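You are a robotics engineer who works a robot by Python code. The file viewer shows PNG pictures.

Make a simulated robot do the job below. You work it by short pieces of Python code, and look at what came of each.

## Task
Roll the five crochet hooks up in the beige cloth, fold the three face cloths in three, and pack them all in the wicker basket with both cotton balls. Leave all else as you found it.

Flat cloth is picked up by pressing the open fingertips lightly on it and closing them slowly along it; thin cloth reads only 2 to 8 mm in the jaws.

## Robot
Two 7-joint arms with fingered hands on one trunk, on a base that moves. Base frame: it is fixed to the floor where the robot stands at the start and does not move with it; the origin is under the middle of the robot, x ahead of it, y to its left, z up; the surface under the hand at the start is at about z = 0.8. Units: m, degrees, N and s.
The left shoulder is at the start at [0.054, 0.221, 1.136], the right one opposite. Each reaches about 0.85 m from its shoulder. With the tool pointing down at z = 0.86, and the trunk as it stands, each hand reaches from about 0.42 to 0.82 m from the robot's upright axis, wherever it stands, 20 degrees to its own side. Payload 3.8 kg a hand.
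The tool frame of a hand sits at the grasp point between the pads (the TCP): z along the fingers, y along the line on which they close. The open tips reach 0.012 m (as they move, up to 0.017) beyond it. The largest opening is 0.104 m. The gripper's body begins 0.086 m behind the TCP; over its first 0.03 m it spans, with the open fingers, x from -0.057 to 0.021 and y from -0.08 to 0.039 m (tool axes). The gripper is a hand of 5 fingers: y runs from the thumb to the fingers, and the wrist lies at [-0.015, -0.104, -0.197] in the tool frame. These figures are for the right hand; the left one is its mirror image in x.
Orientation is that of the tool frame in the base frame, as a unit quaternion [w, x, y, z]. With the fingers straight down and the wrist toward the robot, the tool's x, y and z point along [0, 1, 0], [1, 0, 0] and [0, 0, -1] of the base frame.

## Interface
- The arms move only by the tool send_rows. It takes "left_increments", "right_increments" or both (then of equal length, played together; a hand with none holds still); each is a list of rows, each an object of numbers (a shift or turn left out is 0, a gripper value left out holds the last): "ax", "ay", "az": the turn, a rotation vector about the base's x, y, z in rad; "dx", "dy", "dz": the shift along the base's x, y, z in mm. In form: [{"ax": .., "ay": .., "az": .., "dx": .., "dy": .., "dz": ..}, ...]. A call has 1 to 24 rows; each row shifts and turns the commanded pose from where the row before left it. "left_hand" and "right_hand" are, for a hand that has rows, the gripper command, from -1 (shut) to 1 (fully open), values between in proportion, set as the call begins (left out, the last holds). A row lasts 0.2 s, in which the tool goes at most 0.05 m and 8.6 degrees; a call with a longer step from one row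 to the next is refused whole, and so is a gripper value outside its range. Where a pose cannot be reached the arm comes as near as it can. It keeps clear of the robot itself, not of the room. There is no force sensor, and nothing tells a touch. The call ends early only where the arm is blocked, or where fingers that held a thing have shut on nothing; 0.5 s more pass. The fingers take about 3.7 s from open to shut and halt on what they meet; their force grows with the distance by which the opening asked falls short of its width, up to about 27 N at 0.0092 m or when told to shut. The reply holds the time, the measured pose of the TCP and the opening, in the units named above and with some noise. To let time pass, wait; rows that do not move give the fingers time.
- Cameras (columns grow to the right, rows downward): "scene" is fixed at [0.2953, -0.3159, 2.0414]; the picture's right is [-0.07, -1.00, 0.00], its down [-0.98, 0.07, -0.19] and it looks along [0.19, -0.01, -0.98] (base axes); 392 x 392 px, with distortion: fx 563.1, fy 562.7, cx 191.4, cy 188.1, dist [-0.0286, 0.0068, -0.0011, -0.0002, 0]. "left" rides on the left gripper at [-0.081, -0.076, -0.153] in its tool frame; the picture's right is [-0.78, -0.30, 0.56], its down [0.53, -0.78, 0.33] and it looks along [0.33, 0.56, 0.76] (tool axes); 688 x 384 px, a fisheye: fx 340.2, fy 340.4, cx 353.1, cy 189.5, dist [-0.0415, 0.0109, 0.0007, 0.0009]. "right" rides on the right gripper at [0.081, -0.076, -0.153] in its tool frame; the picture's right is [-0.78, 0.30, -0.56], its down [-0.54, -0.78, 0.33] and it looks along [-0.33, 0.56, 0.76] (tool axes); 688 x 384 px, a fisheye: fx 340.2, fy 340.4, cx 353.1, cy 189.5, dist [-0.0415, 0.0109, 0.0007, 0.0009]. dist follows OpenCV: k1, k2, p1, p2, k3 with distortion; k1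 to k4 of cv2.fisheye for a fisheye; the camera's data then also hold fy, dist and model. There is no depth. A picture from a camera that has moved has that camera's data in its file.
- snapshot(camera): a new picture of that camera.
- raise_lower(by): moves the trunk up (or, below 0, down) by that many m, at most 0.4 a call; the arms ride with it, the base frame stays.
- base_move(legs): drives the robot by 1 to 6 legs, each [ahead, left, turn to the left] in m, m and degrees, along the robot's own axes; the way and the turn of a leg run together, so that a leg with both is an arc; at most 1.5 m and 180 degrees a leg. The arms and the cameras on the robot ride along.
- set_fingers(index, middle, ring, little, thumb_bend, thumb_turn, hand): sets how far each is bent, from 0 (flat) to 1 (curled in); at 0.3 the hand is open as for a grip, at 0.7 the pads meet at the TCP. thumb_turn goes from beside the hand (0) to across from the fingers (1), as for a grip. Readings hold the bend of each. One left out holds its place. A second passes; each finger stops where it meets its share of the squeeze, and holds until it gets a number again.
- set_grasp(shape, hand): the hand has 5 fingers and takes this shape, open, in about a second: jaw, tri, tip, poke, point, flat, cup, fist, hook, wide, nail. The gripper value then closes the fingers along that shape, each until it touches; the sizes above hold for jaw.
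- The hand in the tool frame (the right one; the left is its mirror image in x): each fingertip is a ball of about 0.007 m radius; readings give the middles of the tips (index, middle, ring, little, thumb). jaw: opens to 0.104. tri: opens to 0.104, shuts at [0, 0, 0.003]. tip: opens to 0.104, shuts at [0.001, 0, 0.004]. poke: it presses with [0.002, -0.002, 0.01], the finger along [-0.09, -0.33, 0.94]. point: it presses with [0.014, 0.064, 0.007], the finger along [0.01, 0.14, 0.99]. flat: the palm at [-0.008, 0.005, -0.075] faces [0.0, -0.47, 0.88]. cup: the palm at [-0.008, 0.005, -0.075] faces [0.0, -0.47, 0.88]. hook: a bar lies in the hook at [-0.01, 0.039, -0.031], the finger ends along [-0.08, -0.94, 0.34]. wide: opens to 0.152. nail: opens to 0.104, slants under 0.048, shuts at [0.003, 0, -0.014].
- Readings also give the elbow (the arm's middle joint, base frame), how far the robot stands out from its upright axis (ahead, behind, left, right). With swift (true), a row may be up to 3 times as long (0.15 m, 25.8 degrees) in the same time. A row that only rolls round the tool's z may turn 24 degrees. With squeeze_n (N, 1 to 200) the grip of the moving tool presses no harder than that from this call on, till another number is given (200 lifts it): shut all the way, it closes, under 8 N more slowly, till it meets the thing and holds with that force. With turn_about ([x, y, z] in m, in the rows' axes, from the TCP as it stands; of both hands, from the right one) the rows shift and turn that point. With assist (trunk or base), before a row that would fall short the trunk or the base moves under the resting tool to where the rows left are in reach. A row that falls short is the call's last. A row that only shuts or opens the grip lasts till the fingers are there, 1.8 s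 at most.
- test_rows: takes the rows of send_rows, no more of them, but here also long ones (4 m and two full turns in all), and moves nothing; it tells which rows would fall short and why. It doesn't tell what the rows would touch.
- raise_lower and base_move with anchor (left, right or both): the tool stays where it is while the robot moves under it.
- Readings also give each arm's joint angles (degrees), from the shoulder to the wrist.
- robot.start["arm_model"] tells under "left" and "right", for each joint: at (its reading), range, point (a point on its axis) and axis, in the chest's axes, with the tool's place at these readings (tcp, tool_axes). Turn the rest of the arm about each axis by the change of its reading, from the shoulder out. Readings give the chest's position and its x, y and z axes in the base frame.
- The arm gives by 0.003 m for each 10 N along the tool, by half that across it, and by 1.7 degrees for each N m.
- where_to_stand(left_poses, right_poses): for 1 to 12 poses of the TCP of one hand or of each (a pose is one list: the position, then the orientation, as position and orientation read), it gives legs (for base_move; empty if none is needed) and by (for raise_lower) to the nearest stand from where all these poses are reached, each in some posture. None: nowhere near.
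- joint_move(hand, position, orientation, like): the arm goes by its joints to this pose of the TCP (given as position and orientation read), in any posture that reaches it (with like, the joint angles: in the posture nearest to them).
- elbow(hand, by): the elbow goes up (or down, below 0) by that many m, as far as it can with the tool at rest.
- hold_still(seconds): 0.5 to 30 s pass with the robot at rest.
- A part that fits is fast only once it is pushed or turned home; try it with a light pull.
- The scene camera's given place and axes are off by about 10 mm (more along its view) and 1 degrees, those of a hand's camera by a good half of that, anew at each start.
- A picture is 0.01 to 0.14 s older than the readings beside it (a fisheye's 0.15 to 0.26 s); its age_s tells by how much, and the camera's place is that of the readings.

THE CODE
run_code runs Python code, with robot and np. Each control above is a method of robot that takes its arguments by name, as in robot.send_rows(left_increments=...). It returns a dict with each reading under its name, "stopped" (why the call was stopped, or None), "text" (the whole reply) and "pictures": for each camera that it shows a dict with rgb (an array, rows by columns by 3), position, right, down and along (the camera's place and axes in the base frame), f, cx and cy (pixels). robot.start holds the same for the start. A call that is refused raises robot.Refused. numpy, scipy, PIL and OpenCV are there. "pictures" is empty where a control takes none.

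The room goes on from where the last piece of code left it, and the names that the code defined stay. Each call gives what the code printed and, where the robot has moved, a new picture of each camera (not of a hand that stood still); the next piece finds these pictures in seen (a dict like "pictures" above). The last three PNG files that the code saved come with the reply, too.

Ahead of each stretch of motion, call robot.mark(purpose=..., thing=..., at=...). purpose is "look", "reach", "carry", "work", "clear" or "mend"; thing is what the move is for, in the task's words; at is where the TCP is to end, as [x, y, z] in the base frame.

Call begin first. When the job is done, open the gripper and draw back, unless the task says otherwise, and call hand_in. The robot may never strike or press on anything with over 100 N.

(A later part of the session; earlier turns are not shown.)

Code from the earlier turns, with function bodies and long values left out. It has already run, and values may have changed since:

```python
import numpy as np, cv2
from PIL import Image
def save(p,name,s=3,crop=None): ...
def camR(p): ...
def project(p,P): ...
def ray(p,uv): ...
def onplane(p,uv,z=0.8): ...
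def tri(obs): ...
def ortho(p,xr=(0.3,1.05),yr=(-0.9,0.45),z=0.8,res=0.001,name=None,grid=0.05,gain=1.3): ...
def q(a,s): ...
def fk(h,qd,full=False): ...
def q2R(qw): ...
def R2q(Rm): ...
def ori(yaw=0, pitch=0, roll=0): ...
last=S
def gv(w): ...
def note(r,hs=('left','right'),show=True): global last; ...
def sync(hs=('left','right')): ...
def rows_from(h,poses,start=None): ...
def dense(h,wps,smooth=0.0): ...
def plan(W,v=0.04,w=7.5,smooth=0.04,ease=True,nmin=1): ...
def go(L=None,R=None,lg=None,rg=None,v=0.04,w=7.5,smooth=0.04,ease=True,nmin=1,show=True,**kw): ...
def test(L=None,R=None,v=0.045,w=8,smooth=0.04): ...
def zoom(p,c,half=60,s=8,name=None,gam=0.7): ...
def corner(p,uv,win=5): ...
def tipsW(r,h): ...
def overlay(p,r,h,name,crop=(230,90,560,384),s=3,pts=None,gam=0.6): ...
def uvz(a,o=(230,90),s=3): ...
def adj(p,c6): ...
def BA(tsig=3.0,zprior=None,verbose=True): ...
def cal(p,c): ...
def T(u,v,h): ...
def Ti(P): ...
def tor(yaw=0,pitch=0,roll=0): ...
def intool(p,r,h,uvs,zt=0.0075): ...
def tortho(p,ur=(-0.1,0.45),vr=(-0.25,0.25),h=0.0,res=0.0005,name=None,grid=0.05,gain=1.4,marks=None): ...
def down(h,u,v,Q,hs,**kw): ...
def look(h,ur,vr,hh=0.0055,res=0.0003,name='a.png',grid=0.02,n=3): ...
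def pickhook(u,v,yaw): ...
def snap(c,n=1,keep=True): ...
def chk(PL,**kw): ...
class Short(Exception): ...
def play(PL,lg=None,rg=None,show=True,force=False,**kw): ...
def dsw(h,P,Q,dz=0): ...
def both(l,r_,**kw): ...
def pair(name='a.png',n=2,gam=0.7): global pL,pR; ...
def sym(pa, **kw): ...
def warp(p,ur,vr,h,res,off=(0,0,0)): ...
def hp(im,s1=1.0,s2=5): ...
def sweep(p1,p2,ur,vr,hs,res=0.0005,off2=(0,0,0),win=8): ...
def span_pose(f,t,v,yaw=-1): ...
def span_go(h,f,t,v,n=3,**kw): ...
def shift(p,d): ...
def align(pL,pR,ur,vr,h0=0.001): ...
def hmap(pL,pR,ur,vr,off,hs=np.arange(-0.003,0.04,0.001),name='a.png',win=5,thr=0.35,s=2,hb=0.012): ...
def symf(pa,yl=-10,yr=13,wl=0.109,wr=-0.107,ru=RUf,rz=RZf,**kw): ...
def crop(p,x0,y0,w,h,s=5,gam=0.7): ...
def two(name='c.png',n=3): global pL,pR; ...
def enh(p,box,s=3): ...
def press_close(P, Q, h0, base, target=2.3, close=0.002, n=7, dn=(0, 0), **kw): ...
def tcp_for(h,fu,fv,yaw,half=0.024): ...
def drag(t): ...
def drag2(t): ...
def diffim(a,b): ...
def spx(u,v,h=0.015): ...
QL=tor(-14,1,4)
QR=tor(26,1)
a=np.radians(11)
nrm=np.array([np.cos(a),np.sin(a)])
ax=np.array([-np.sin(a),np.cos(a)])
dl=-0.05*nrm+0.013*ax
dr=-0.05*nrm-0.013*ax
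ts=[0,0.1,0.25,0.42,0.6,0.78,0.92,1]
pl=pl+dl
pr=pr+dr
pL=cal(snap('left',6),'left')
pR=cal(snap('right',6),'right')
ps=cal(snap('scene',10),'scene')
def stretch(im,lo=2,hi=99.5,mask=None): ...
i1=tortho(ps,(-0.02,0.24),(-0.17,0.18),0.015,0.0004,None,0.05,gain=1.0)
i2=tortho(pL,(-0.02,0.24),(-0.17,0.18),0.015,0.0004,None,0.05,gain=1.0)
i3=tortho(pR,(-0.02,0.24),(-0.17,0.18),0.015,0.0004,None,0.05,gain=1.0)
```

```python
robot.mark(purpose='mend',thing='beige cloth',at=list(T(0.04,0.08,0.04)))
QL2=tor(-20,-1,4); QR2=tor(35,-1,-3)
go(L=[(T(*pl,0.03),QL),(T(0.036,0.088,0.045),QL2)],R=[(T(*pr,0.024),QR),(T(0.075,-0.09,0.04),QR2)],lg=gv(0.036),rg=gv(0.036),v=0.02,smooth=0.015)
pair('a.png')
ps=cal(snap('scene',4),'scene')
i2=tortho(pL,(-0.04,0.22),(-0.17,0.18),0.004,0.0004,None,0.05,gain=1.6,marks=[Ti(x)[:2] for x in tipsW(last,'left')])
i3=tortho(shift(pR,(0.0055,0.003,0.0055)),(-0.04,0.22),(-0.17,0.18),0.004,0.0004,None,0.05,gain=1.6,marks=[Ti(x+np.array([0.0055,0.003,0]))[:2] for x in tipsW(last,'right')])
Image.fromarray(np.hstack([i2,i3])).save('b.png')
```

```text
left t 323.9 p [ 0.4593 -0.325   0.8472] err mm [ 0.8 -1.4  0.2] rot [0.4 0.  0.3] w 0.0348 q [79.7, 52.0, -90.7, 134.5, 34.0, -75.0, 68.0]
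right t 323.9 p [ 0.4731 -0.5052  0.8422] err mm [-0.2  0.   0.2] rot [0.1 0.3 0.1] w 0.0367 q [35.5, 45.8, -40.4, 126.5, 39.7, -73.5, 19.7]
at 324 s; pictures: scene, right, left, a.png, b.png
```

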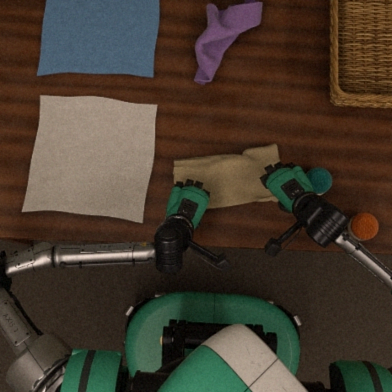

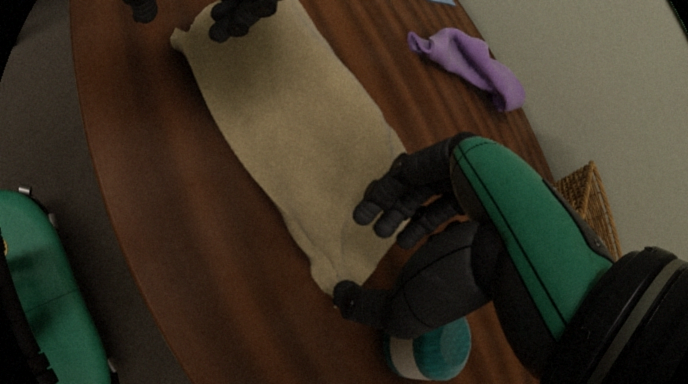

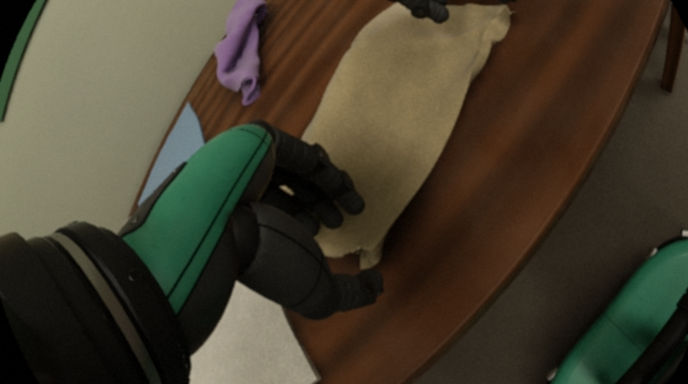

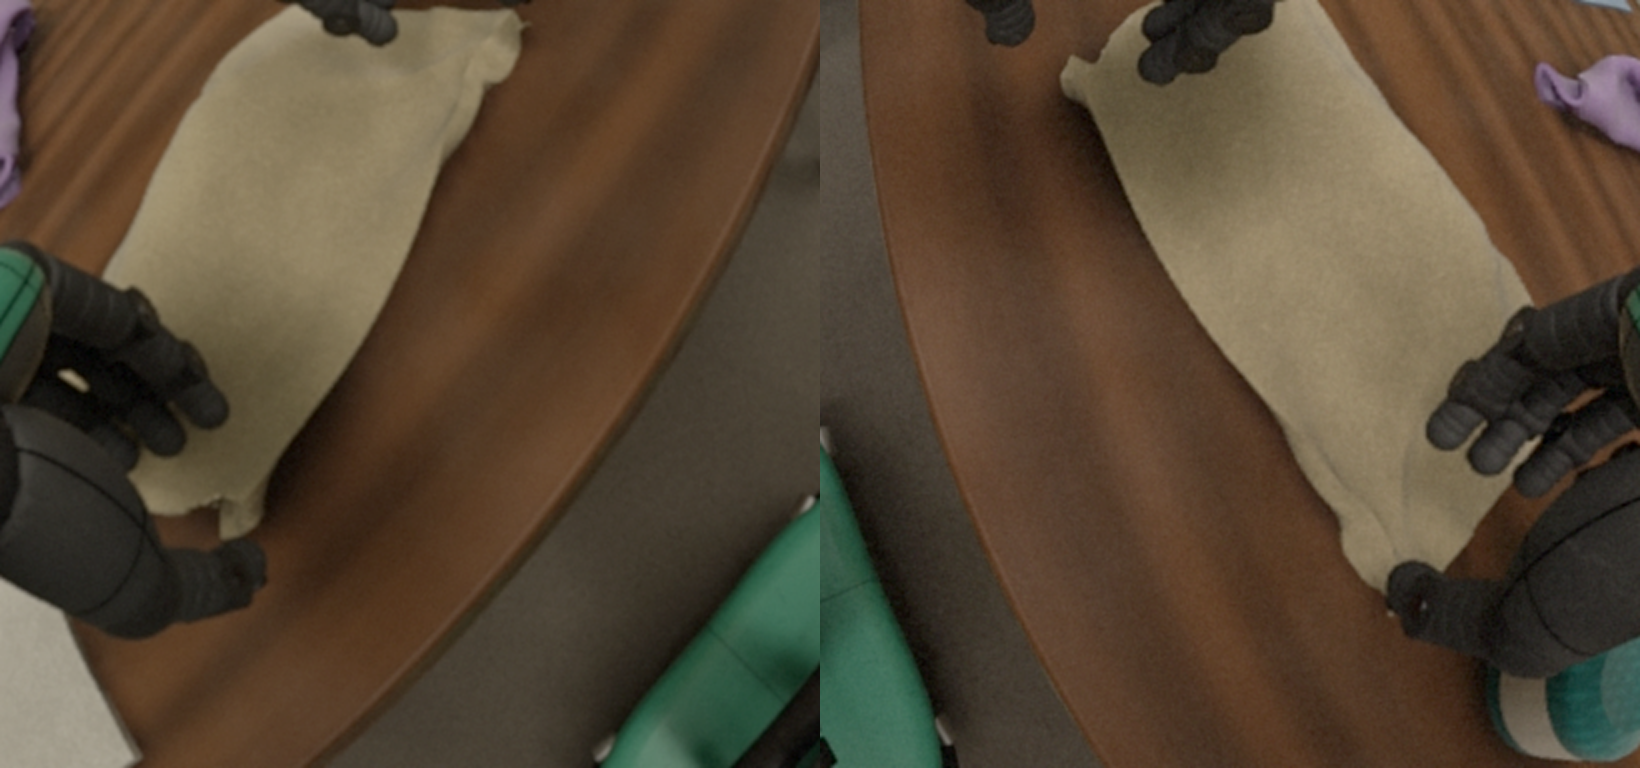

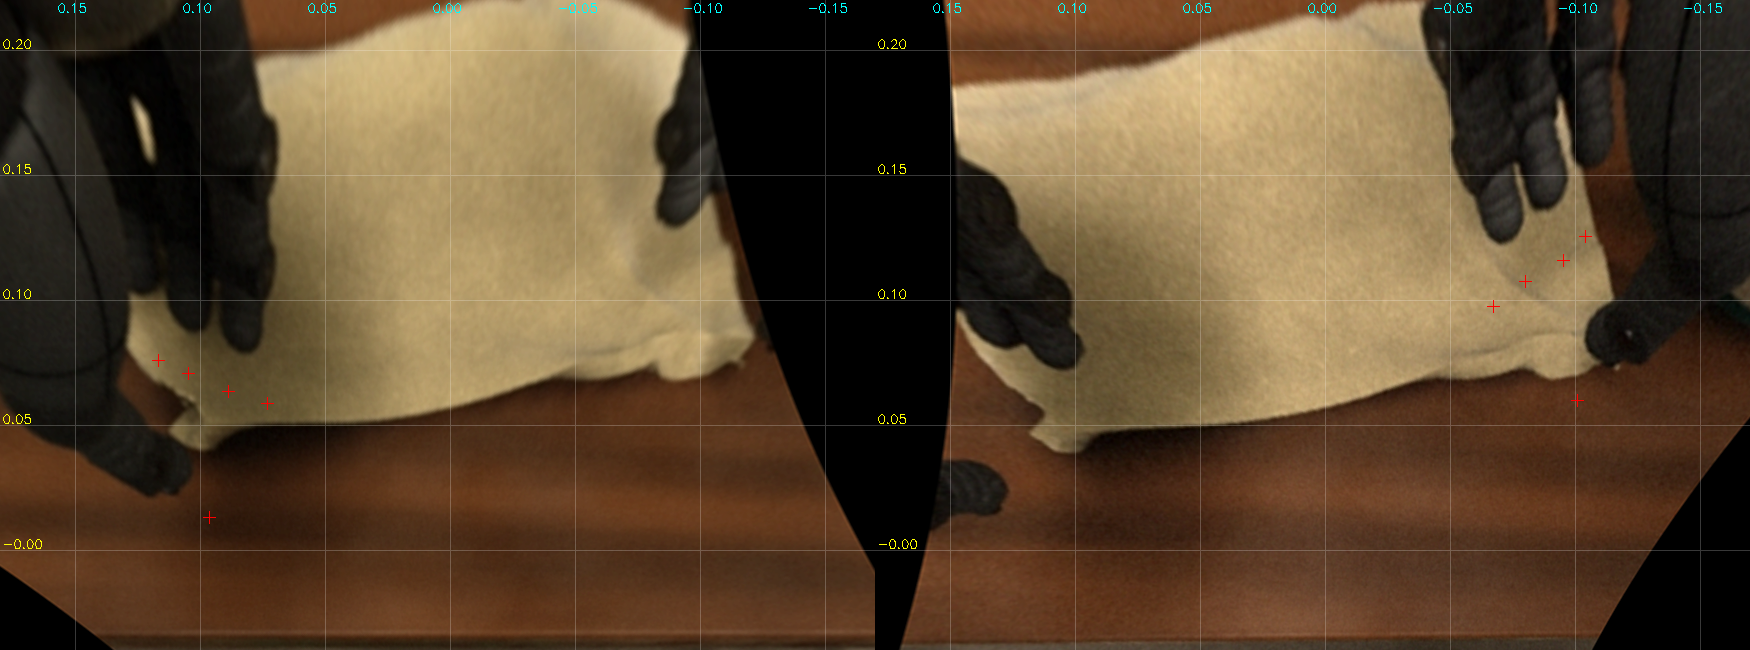

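```python
pL=cal(snap('left',8),'left'); pR=cal(snap('right',8),'right'); ps=cal(snap('scene',10),'scene')
def cs(p,x0,y0,w,h,s,lo=10,hi=130):
    im=p['rgb'][y0:y0+h,x0:x0+w].astype(float)
    im=np.clip((im-lo)/(hi-lo),0,1)**0.9*255
    return cv2.resize(im.astype(np.uint8),None,fx=s,fy=s,interpolation=cv2.INTER_CUBIC)
Image.fromarray(np.hstack([cs(pL,320,205,100,90,8),cs(pL,440,0,100,90,8)])).save('a.png')
Image.fromarray(np.hstack([cs(pR,150,0,100,90,8),cs(pR,275,220,100,90,8)])).save('b.png')
tortho(ps,(-0.02,0.24),(-0.17,0.18),0.01,0.0004,'c.png',0.05,gain=1.6);
```

```text
at 324 s; pictures: a.png, b.png, c.png
```

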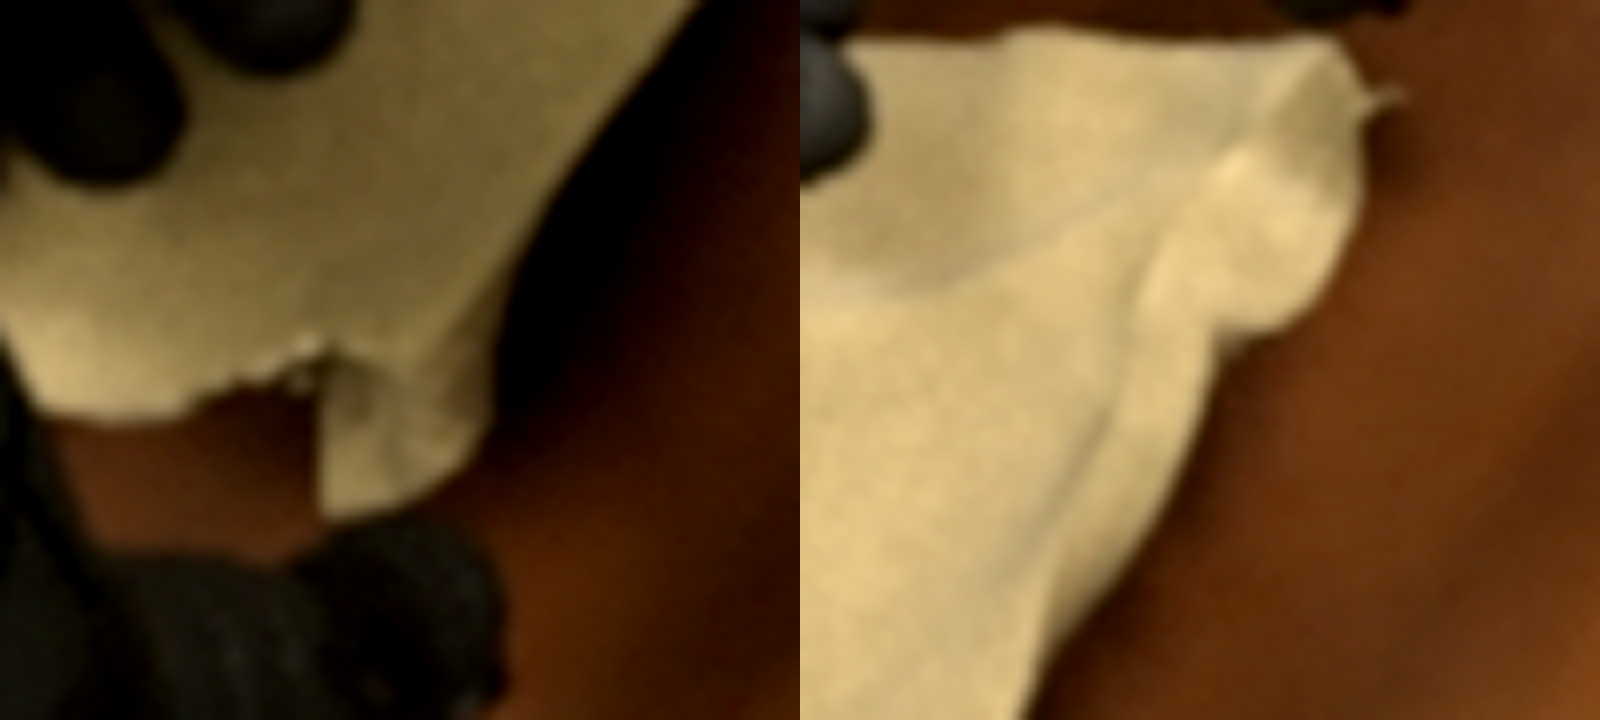

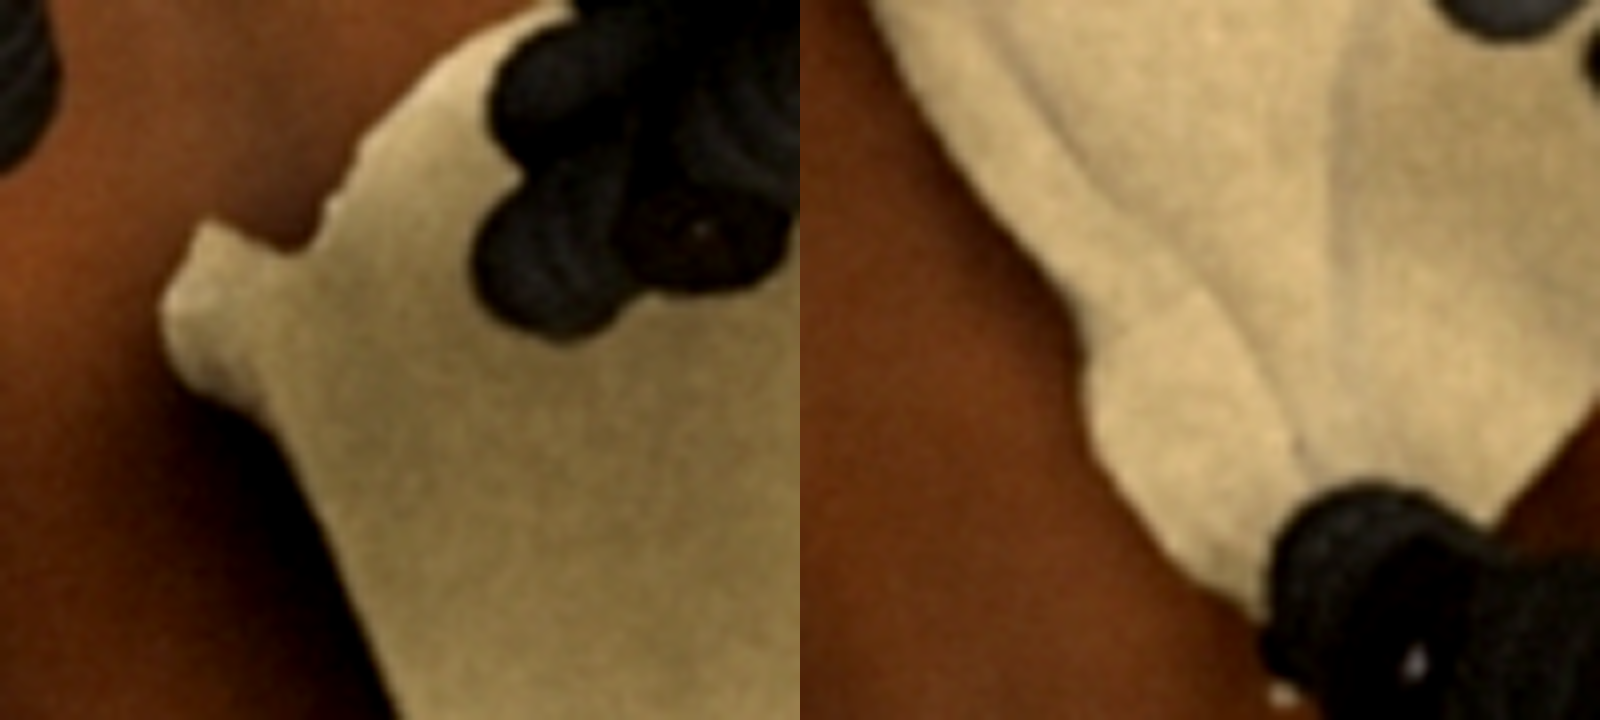

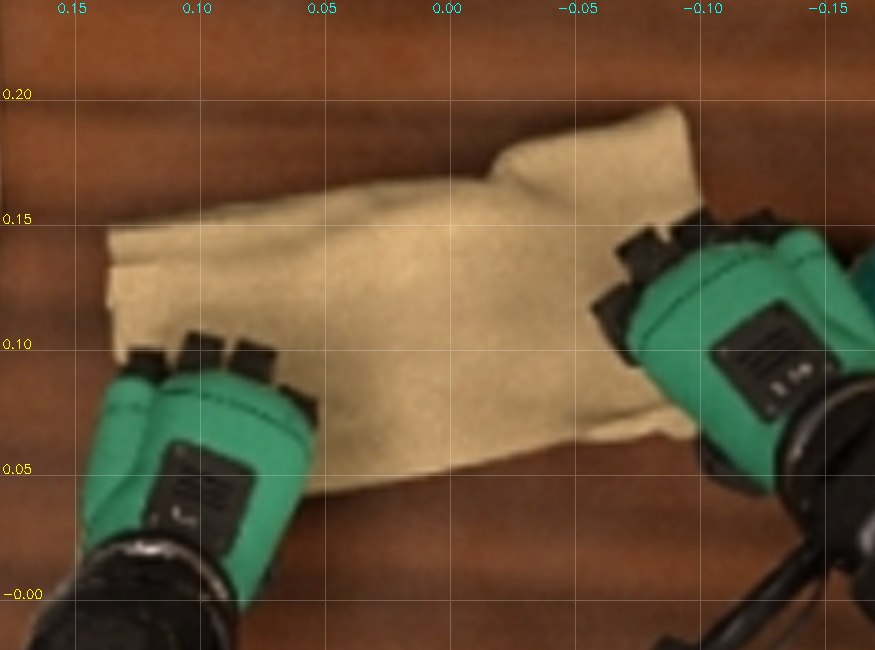

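```python
QL=tor(-14,-1,4); QR=tor(33,-1,-3)
pl=tcp_for('left',0.076,0.082,-14); pr=tcp_for('right',0.112-0.005,-0.078-0.003,33)
print(pl,pr)
robot.mark(purpose='mend',thing='beige cloth',at=list(T(*pl,0.012)))
go(L=[(T(pl[0]+0.002,pl[1],0.03),QL),(T(*pl,0.018),QL)],R=[(T(pr[0],pr[1],0.025),QR),(T(*pr,0.012),QR)],v=0.014,smooth=0.01)
pair('a.png')
```

```text
[0.0521081  0.08538039] [ 0.08551031 -0.09197466]
left t 325.4 p [ 0.475  -0.3291  0.8202] err mm [ 0.9 -0.7  0.2] rot [ 0.3  0.1 -0. ] w 0.0348 q [76.6, 48.1, -91.5, 129.0, 29.8, -76.5, 72.9]
right t 325.4 p [ 0.4836 -0.5079  0.8145] err mm [0.2 0.7 0.5] rot [ 0.1  0.3 -0.3] w 0.0367 q [33.7, 44.4, -41.9, 122.8, 35.6, -70.4, 20.7]
at 325 s; pictures: scene, right, left, a.png
```

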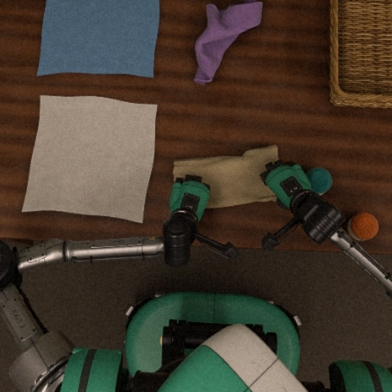

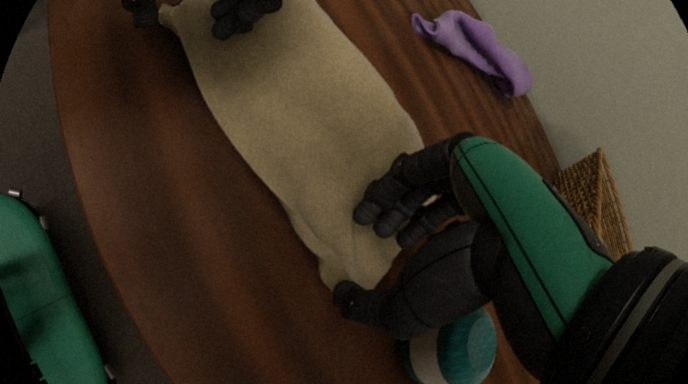

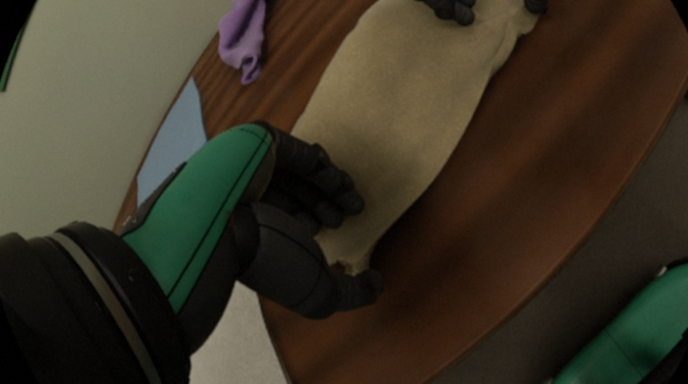

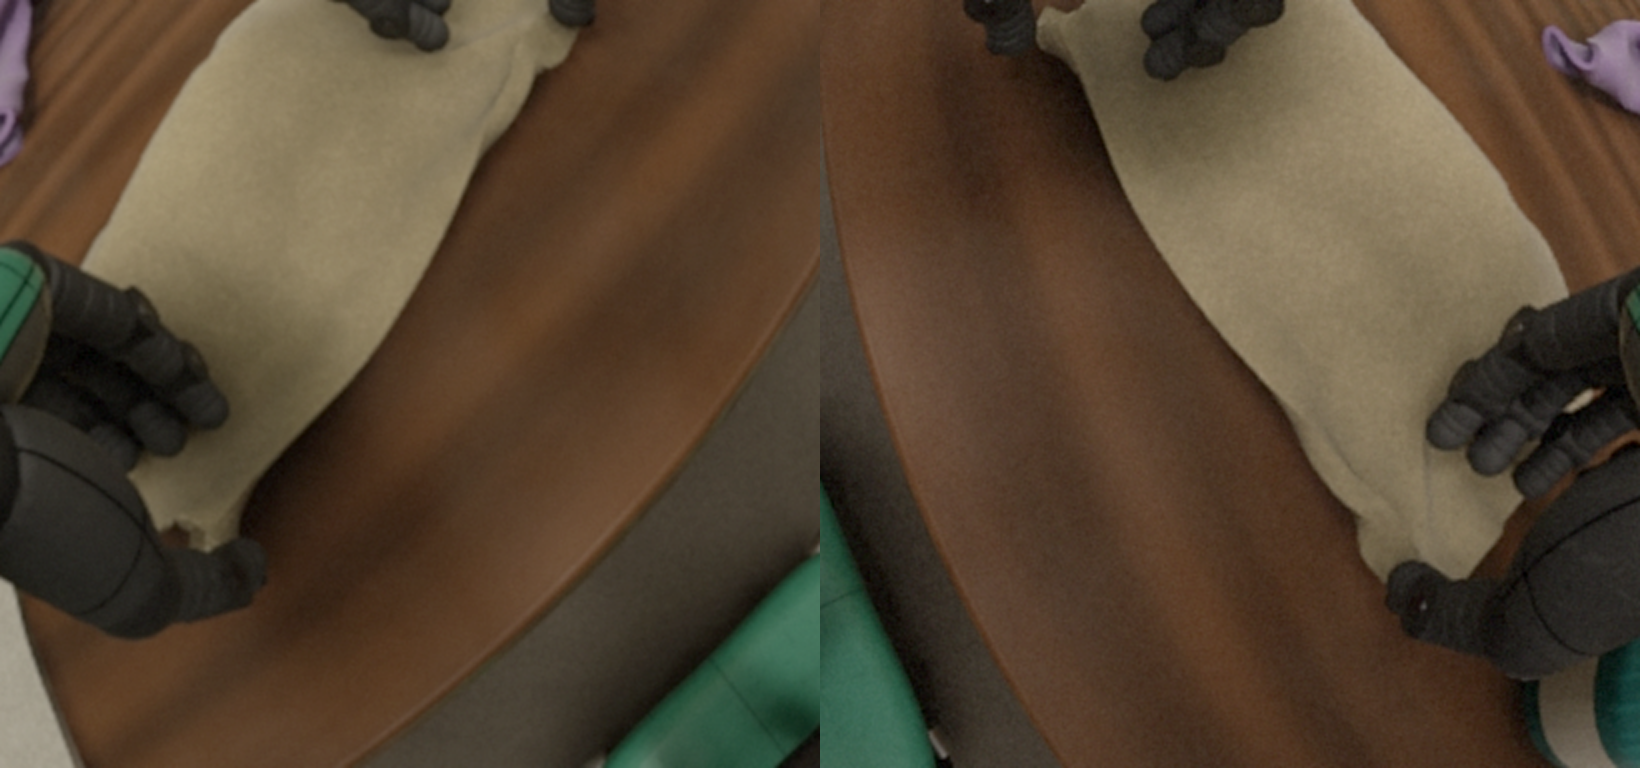

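```python
press_close({'left':pl,'right':pr},{'left':QL,'right':QR},{'left':0.0115,'right':0.0045},{'left':0.2,'right':0.5},target=2.0,close=0.003)
pair('a.png')
```

```text
press {'left': np.float64(0.8), 'right': np.float64(-0.1)} {'left': 0.0115, 'right': 0.0045}
press {'left': np.float64(1.3), 'right': np.float64(3.0)} {'left': np.float64(0.0103), 'right': 0.0015}
left t 328.7 p [ 0.4751 -0.3298  0.8138] err mm [ 1.  -1.4  2.2] rot [ 0.2  0.1 -0. ] w 0.0059 q [75.8, 47.9, -91.9, 128.4, 28.5, -75.9, 73.3]
right t 328.7 p [ 0.483  -0.5074  0.8069] err mm [-0.4  1.2  2.4] rot [ 0.2  0.1 -0.3] w 0.0022 q [32.9, 44.4, -42.3, 122.2, 34.8, -69.1, 20.6]
left [[-0.0059, 0.0082, 0.0025], [0.0104, 0.0058, 0.0031], [0.028, 0.0024, -0.0003], [0.0432, 0.0048, -0.012], [0.0005, -0.0077, 0.0007]]
right [[0.0058, 0.0051, 0.0038], [-0.0119, 0.0054, 0.0029], [-0.0279, 0.0024, 0.0002], [-0.042, 0.0034, -0.0117], [0.0005, -0.0074, 0.0018]]
at 329 s; pictures: scene, right, left, a.png
```

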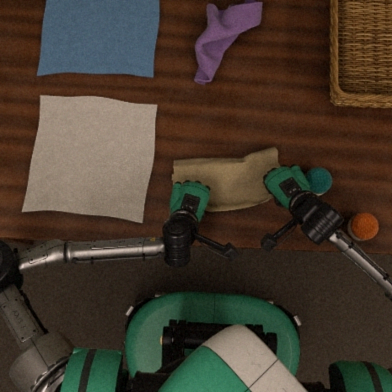

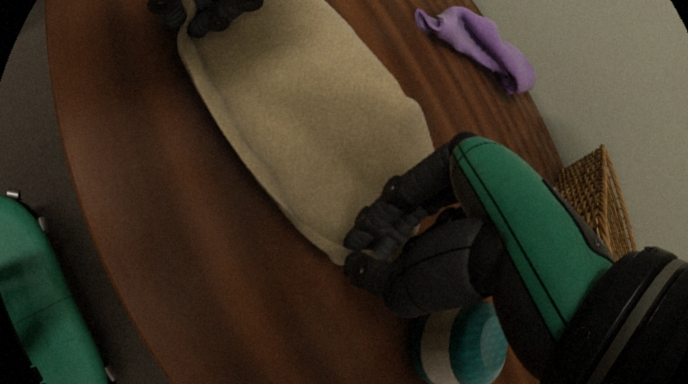

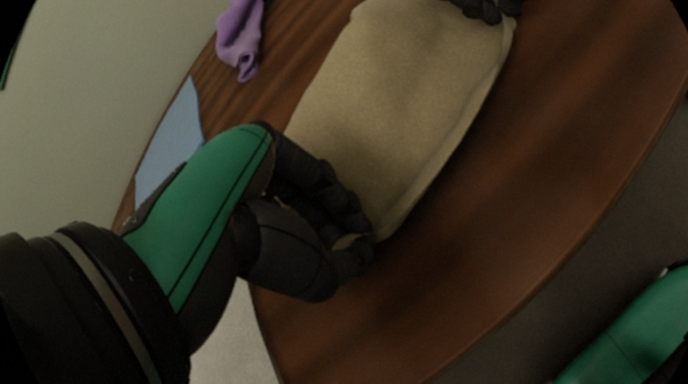

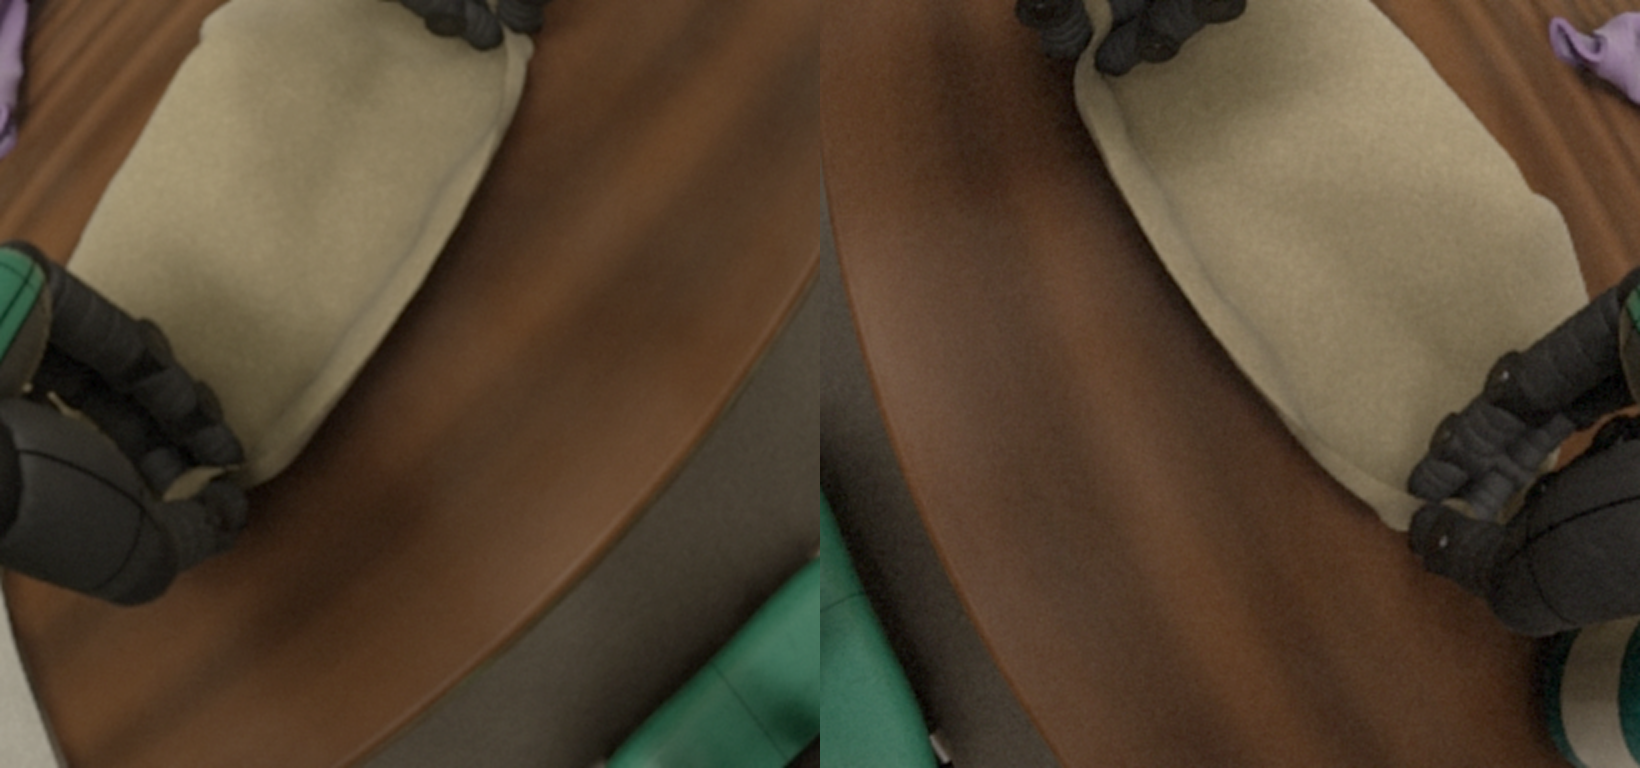

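```python
robot.mark(purpose='mend',thing='beige cloth',at=list(T(0.115,0.09,0.10)))
nrm=np.array([np.cos(np.radians(11)),np.sin(np.radians(11))]); ax=np.array([-nrm[1],nrm[0]])
def arcpts(p0,h0,R0,R1,a0,a1,n=4,inw=0):
    out=[]
    for t in np.linspace(0,1,n+1)[1:]:
        a=np.radians(a0+(a1-a0)*t); R_=R0+(R1-R0)*t
        p=p0+nrm*(R0*np.cos(np.radians(a0))-R_*np.cos(a))+ax*inw*t
        out.append((p[0],p[1],h0+R_*np.sin(a)-R0*np.sin(np.radians(a0))))
    return out
Lp=arcpts(pl,0.012,0.1,0.098,0,65,inw=-0.003); Rp=arcpts(pr,0.005,0.1,0.098,0,65,inw=0.003)
go(L=[(T(*p),QL) for p in Lp],R=[(T(*p),QR) for p in Rp],v=0.016,smooth=0.015)
print(Lp[-1],Rp[-1]); print(last['left_fingertips'],last['right_fingertips'])
pair('a.png')
```

```text
left t 331.0 p [ 0.5332 -0.3291  0.9035] err mm [ 0.5 -1.1  0.7] rot [ 0.2  0.2 -0. ] w 0.0 q [85.3, 47.3, -82.8, 122.5, 45.9, -77.6, 62.4]
right t 331.0 p [ 0.5412 -0.5017  0.8967] err mm [-0.5  0.5  0.9] rot [ 0.   0.3 -0.4] w 0.0 q [49.6, 36.3, -40.8, 114.2, 43.4, -80.8, 17.5]
(np.float64(0.11018759291455804), np.float64(0.09361374630286212), np.float64(0.1008181631295917)) (np.float64(0.1424449498936941), np.float64(-0.07785153719565101), np.float64(0.09381816312959171))
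[[-0.0062, 0.0054, 0.0048], [0.011, 0.0033, 0.0037], [0.0282, -0.0012, -0.0008], [0.043, 0.0016, -0.0121], [0.0002, -0.0103, 0.0027]] [[0.0058, 0.0051, 0.0038], [-0.0102, 0.0052, 0.0039], [-0.0288, -0.0005, 0.0003], [-0.0421, 0.0017, -0.0115], [-0.0002, -0.0088, 0.0035]]
at 331 s; pictures: scene, right, left, a.png
```

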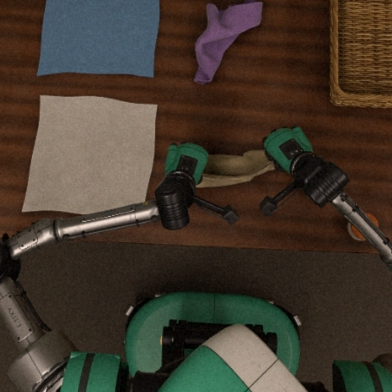

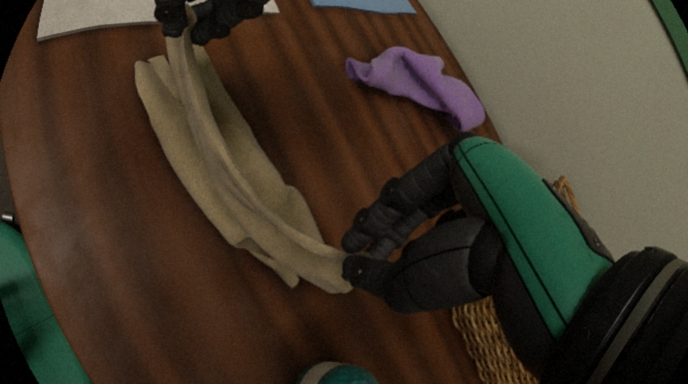

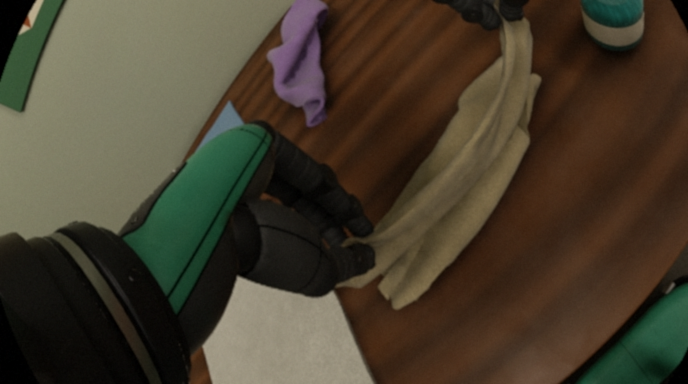

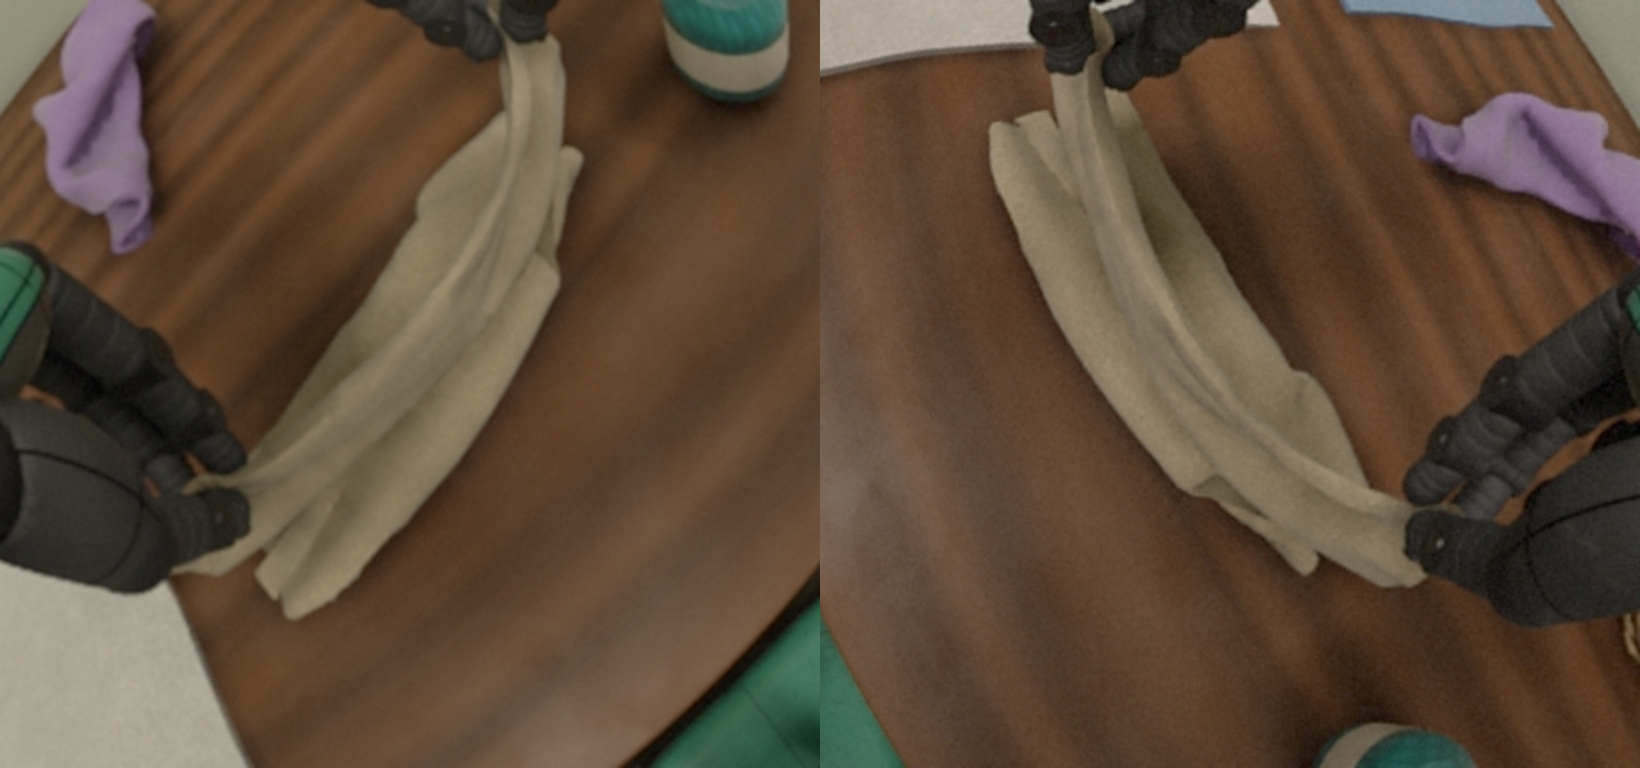

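```python
pl2=np.array(Lp[-1][:2])+0.075*nrm; pr2=np.array(Rp[-1][:2])+0.075*nrm
robot.mark(purpose='mend',thing='beige cloth',at=list(T(*pl2,0.122)))
go(L=[(T(*(np.array(Lp[-1][:2])+0.035*nrm),0.122),QL),(T(*pl2,0.124),QL)],R=[(T(*(np.array(Rp[-1][:2])+0.035*nrm),0.115),QR),(T(*pr2,0.117),QR)],v=0.018,smooth=0.02)
print(pl2,pr2); print(last['left_fingertips'],last['right_fingertips'])
pair('a.png')
```

```text
left t 332.9 p [ 0.6086 -0.3248  0.9265] err mm [ 1.  -1.1  0.5] rot [ 0.1  0.3 -0. ] w 0.0 q [88.5, 43.4, -80.5, 107.1, 52.2, -72.8, 51.4]
right t 332.9 p [ 0.6157 -0.4973  0.9199] err mm [-0.9  0.6  0.9] rot [-0.1  0.3 -0. ] w 0.0 q [60.2, 26.9, -42.2, 95.7, 44.9, -79.8, 10.0]
[0.18380963 0.10792442] [ 0.21606699 -0.06354086]
[[-0.0053, 0.0049, 0.0042], [0.0107, 0.0028, 0.004], [0.0282, -0.0012, -0.0008], [0.043, 0.0016, -0.0121], [-0.0001, -0.0091, 0.0036]] [[0.0058, 0.0051, 0.0038], [-0.0102, 0.0052, 0.0039], [-0.0288, -0.0005, 0.0003], [-0.0421, 0.0017, -0.0115], [-0.0002, -0.0088, 0.0035]]
at 333 s; pictures: scene, right, left, a.png
```

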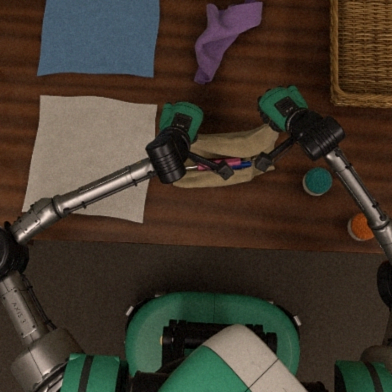

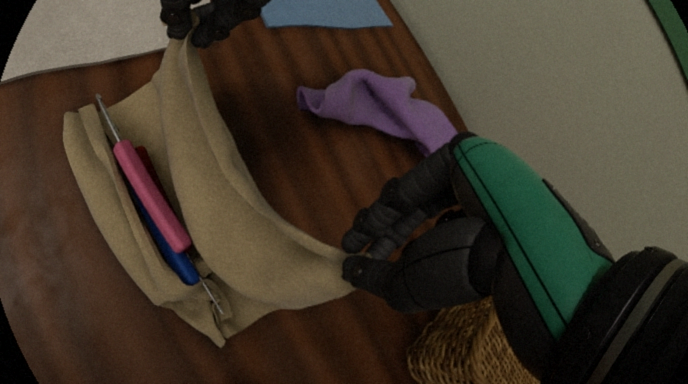

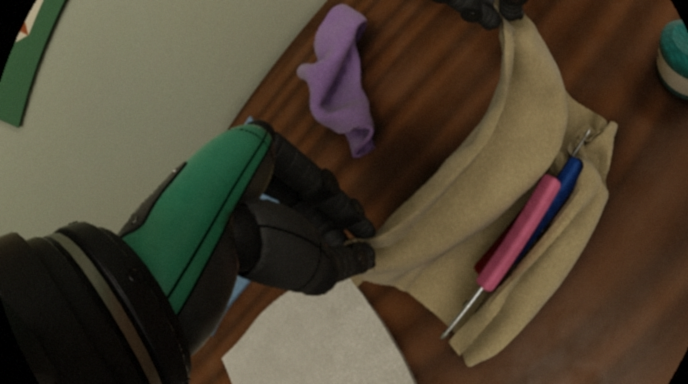

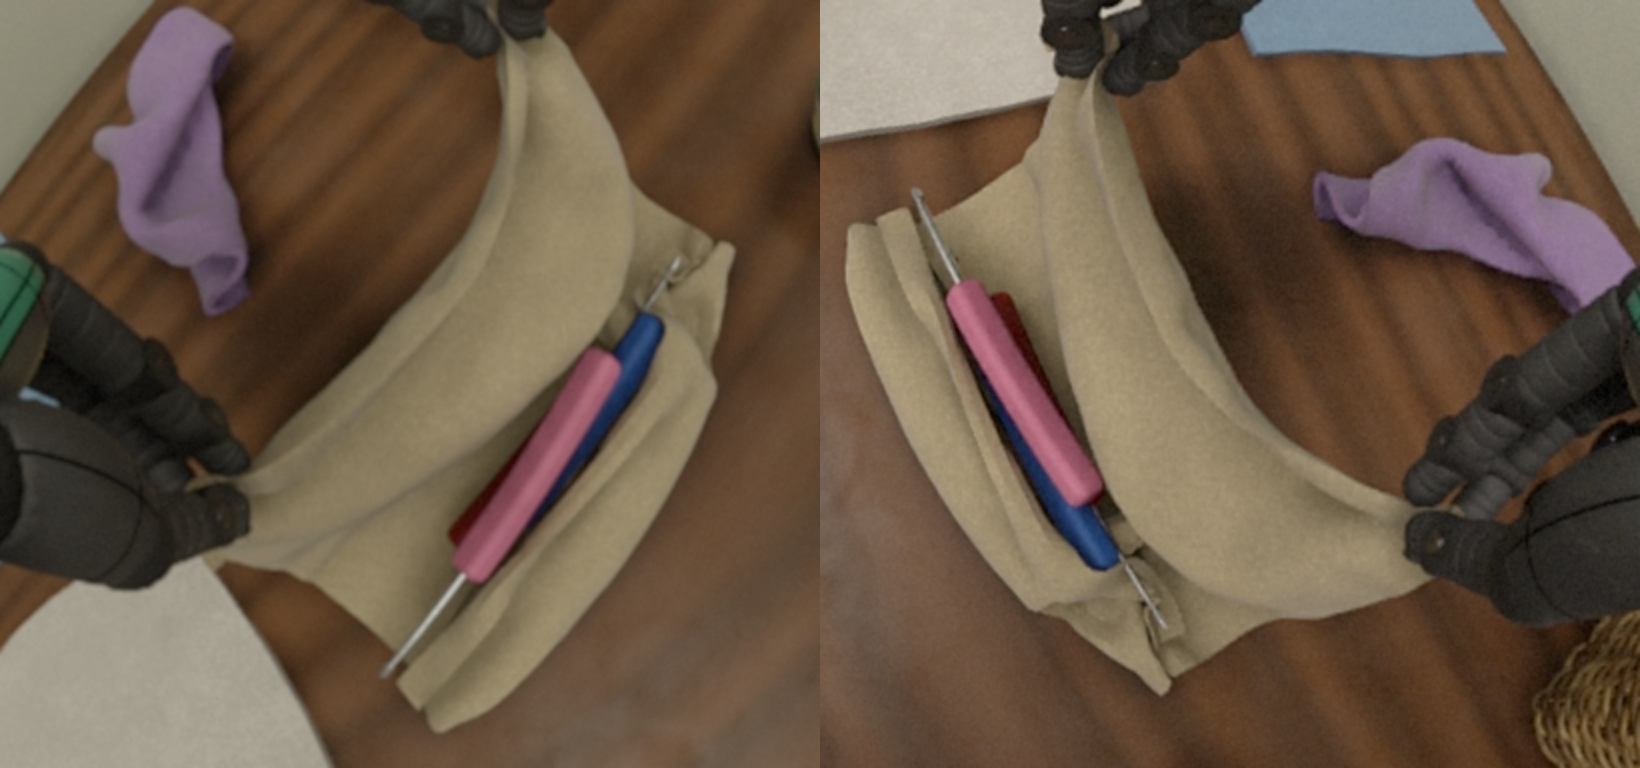

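```python
pL=cal(snap('left',8),'left'); pR=cal(snap('right',8),'right')
Image.fromarray(np.hstack([cs(pL,540,100,100,110,8,5,150),cs(pR,150,240,100,110,8,5,150)])).save('a.png')
Image.fromarray(np.hstack([cs(pL,425,265,100,110,8,5,150),cs(pR,50,80,100,110,8,5,150)])).save('b.png')
pRs=shift(pR,(0.0055,0.003,0.0055))
i2=tortho(pL,(0.04,0.26),(-0.15,0.18),0.015,0.0004,None,0.05,gain=1.6)
i3=tortho(pRs,(0.04,0.26),(-0.15,0.18),0.015,0.0004,None,0.05,gain=1.6)
Image.fromarray(np.hstack([i2,i3])).save('c.png')
for nm,a_,b_ in [('pink tip',(443,337),(98,95)),('pink handle L',(485,286),(121,144)),('pink end',(552,180),(183,247)),('blue tip',(590,130),(222,314)),('blue neck',(576,159),(196,281)),('red end',(477,268),(141,149))]:
    x=tri([(pL,a_),(pRs,b_)]); 
    print(nm,x if not isinstance(x,np.ndarray) else Ti(x))
```

```text
pink tip (array([ 0.55746126, -0.28994193,  0.82939484]), [0.0017162198968325773, 0.0017161836020079336])
pink handle L (array([ 0.55762598, -0.34204628,  0.8344712 ]), [0.0016206237246685937, 0.0016206316985377942])
pink end (array([ 0.56053345, -0.43269266,  0.83943674]), [0.0003067451515182126, 0.00030649960576113527])
blue tip (array([ 0.55805135, -0.48843511,  0.82492265]), [0.0003530973377901277, 0.0003525351821937958])
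blue neck (array([ 0.55434301, -0.45715053,  0.83601045]), [0.000890602629881395, 0.0008904414015521865])
red end (array([ 0.57632339, -0.34607309,  0.81636126]), [0.0006218468635162626, 0.0006218554836071079])
at 333 s; pictures: a.png, b.png, c.png
```

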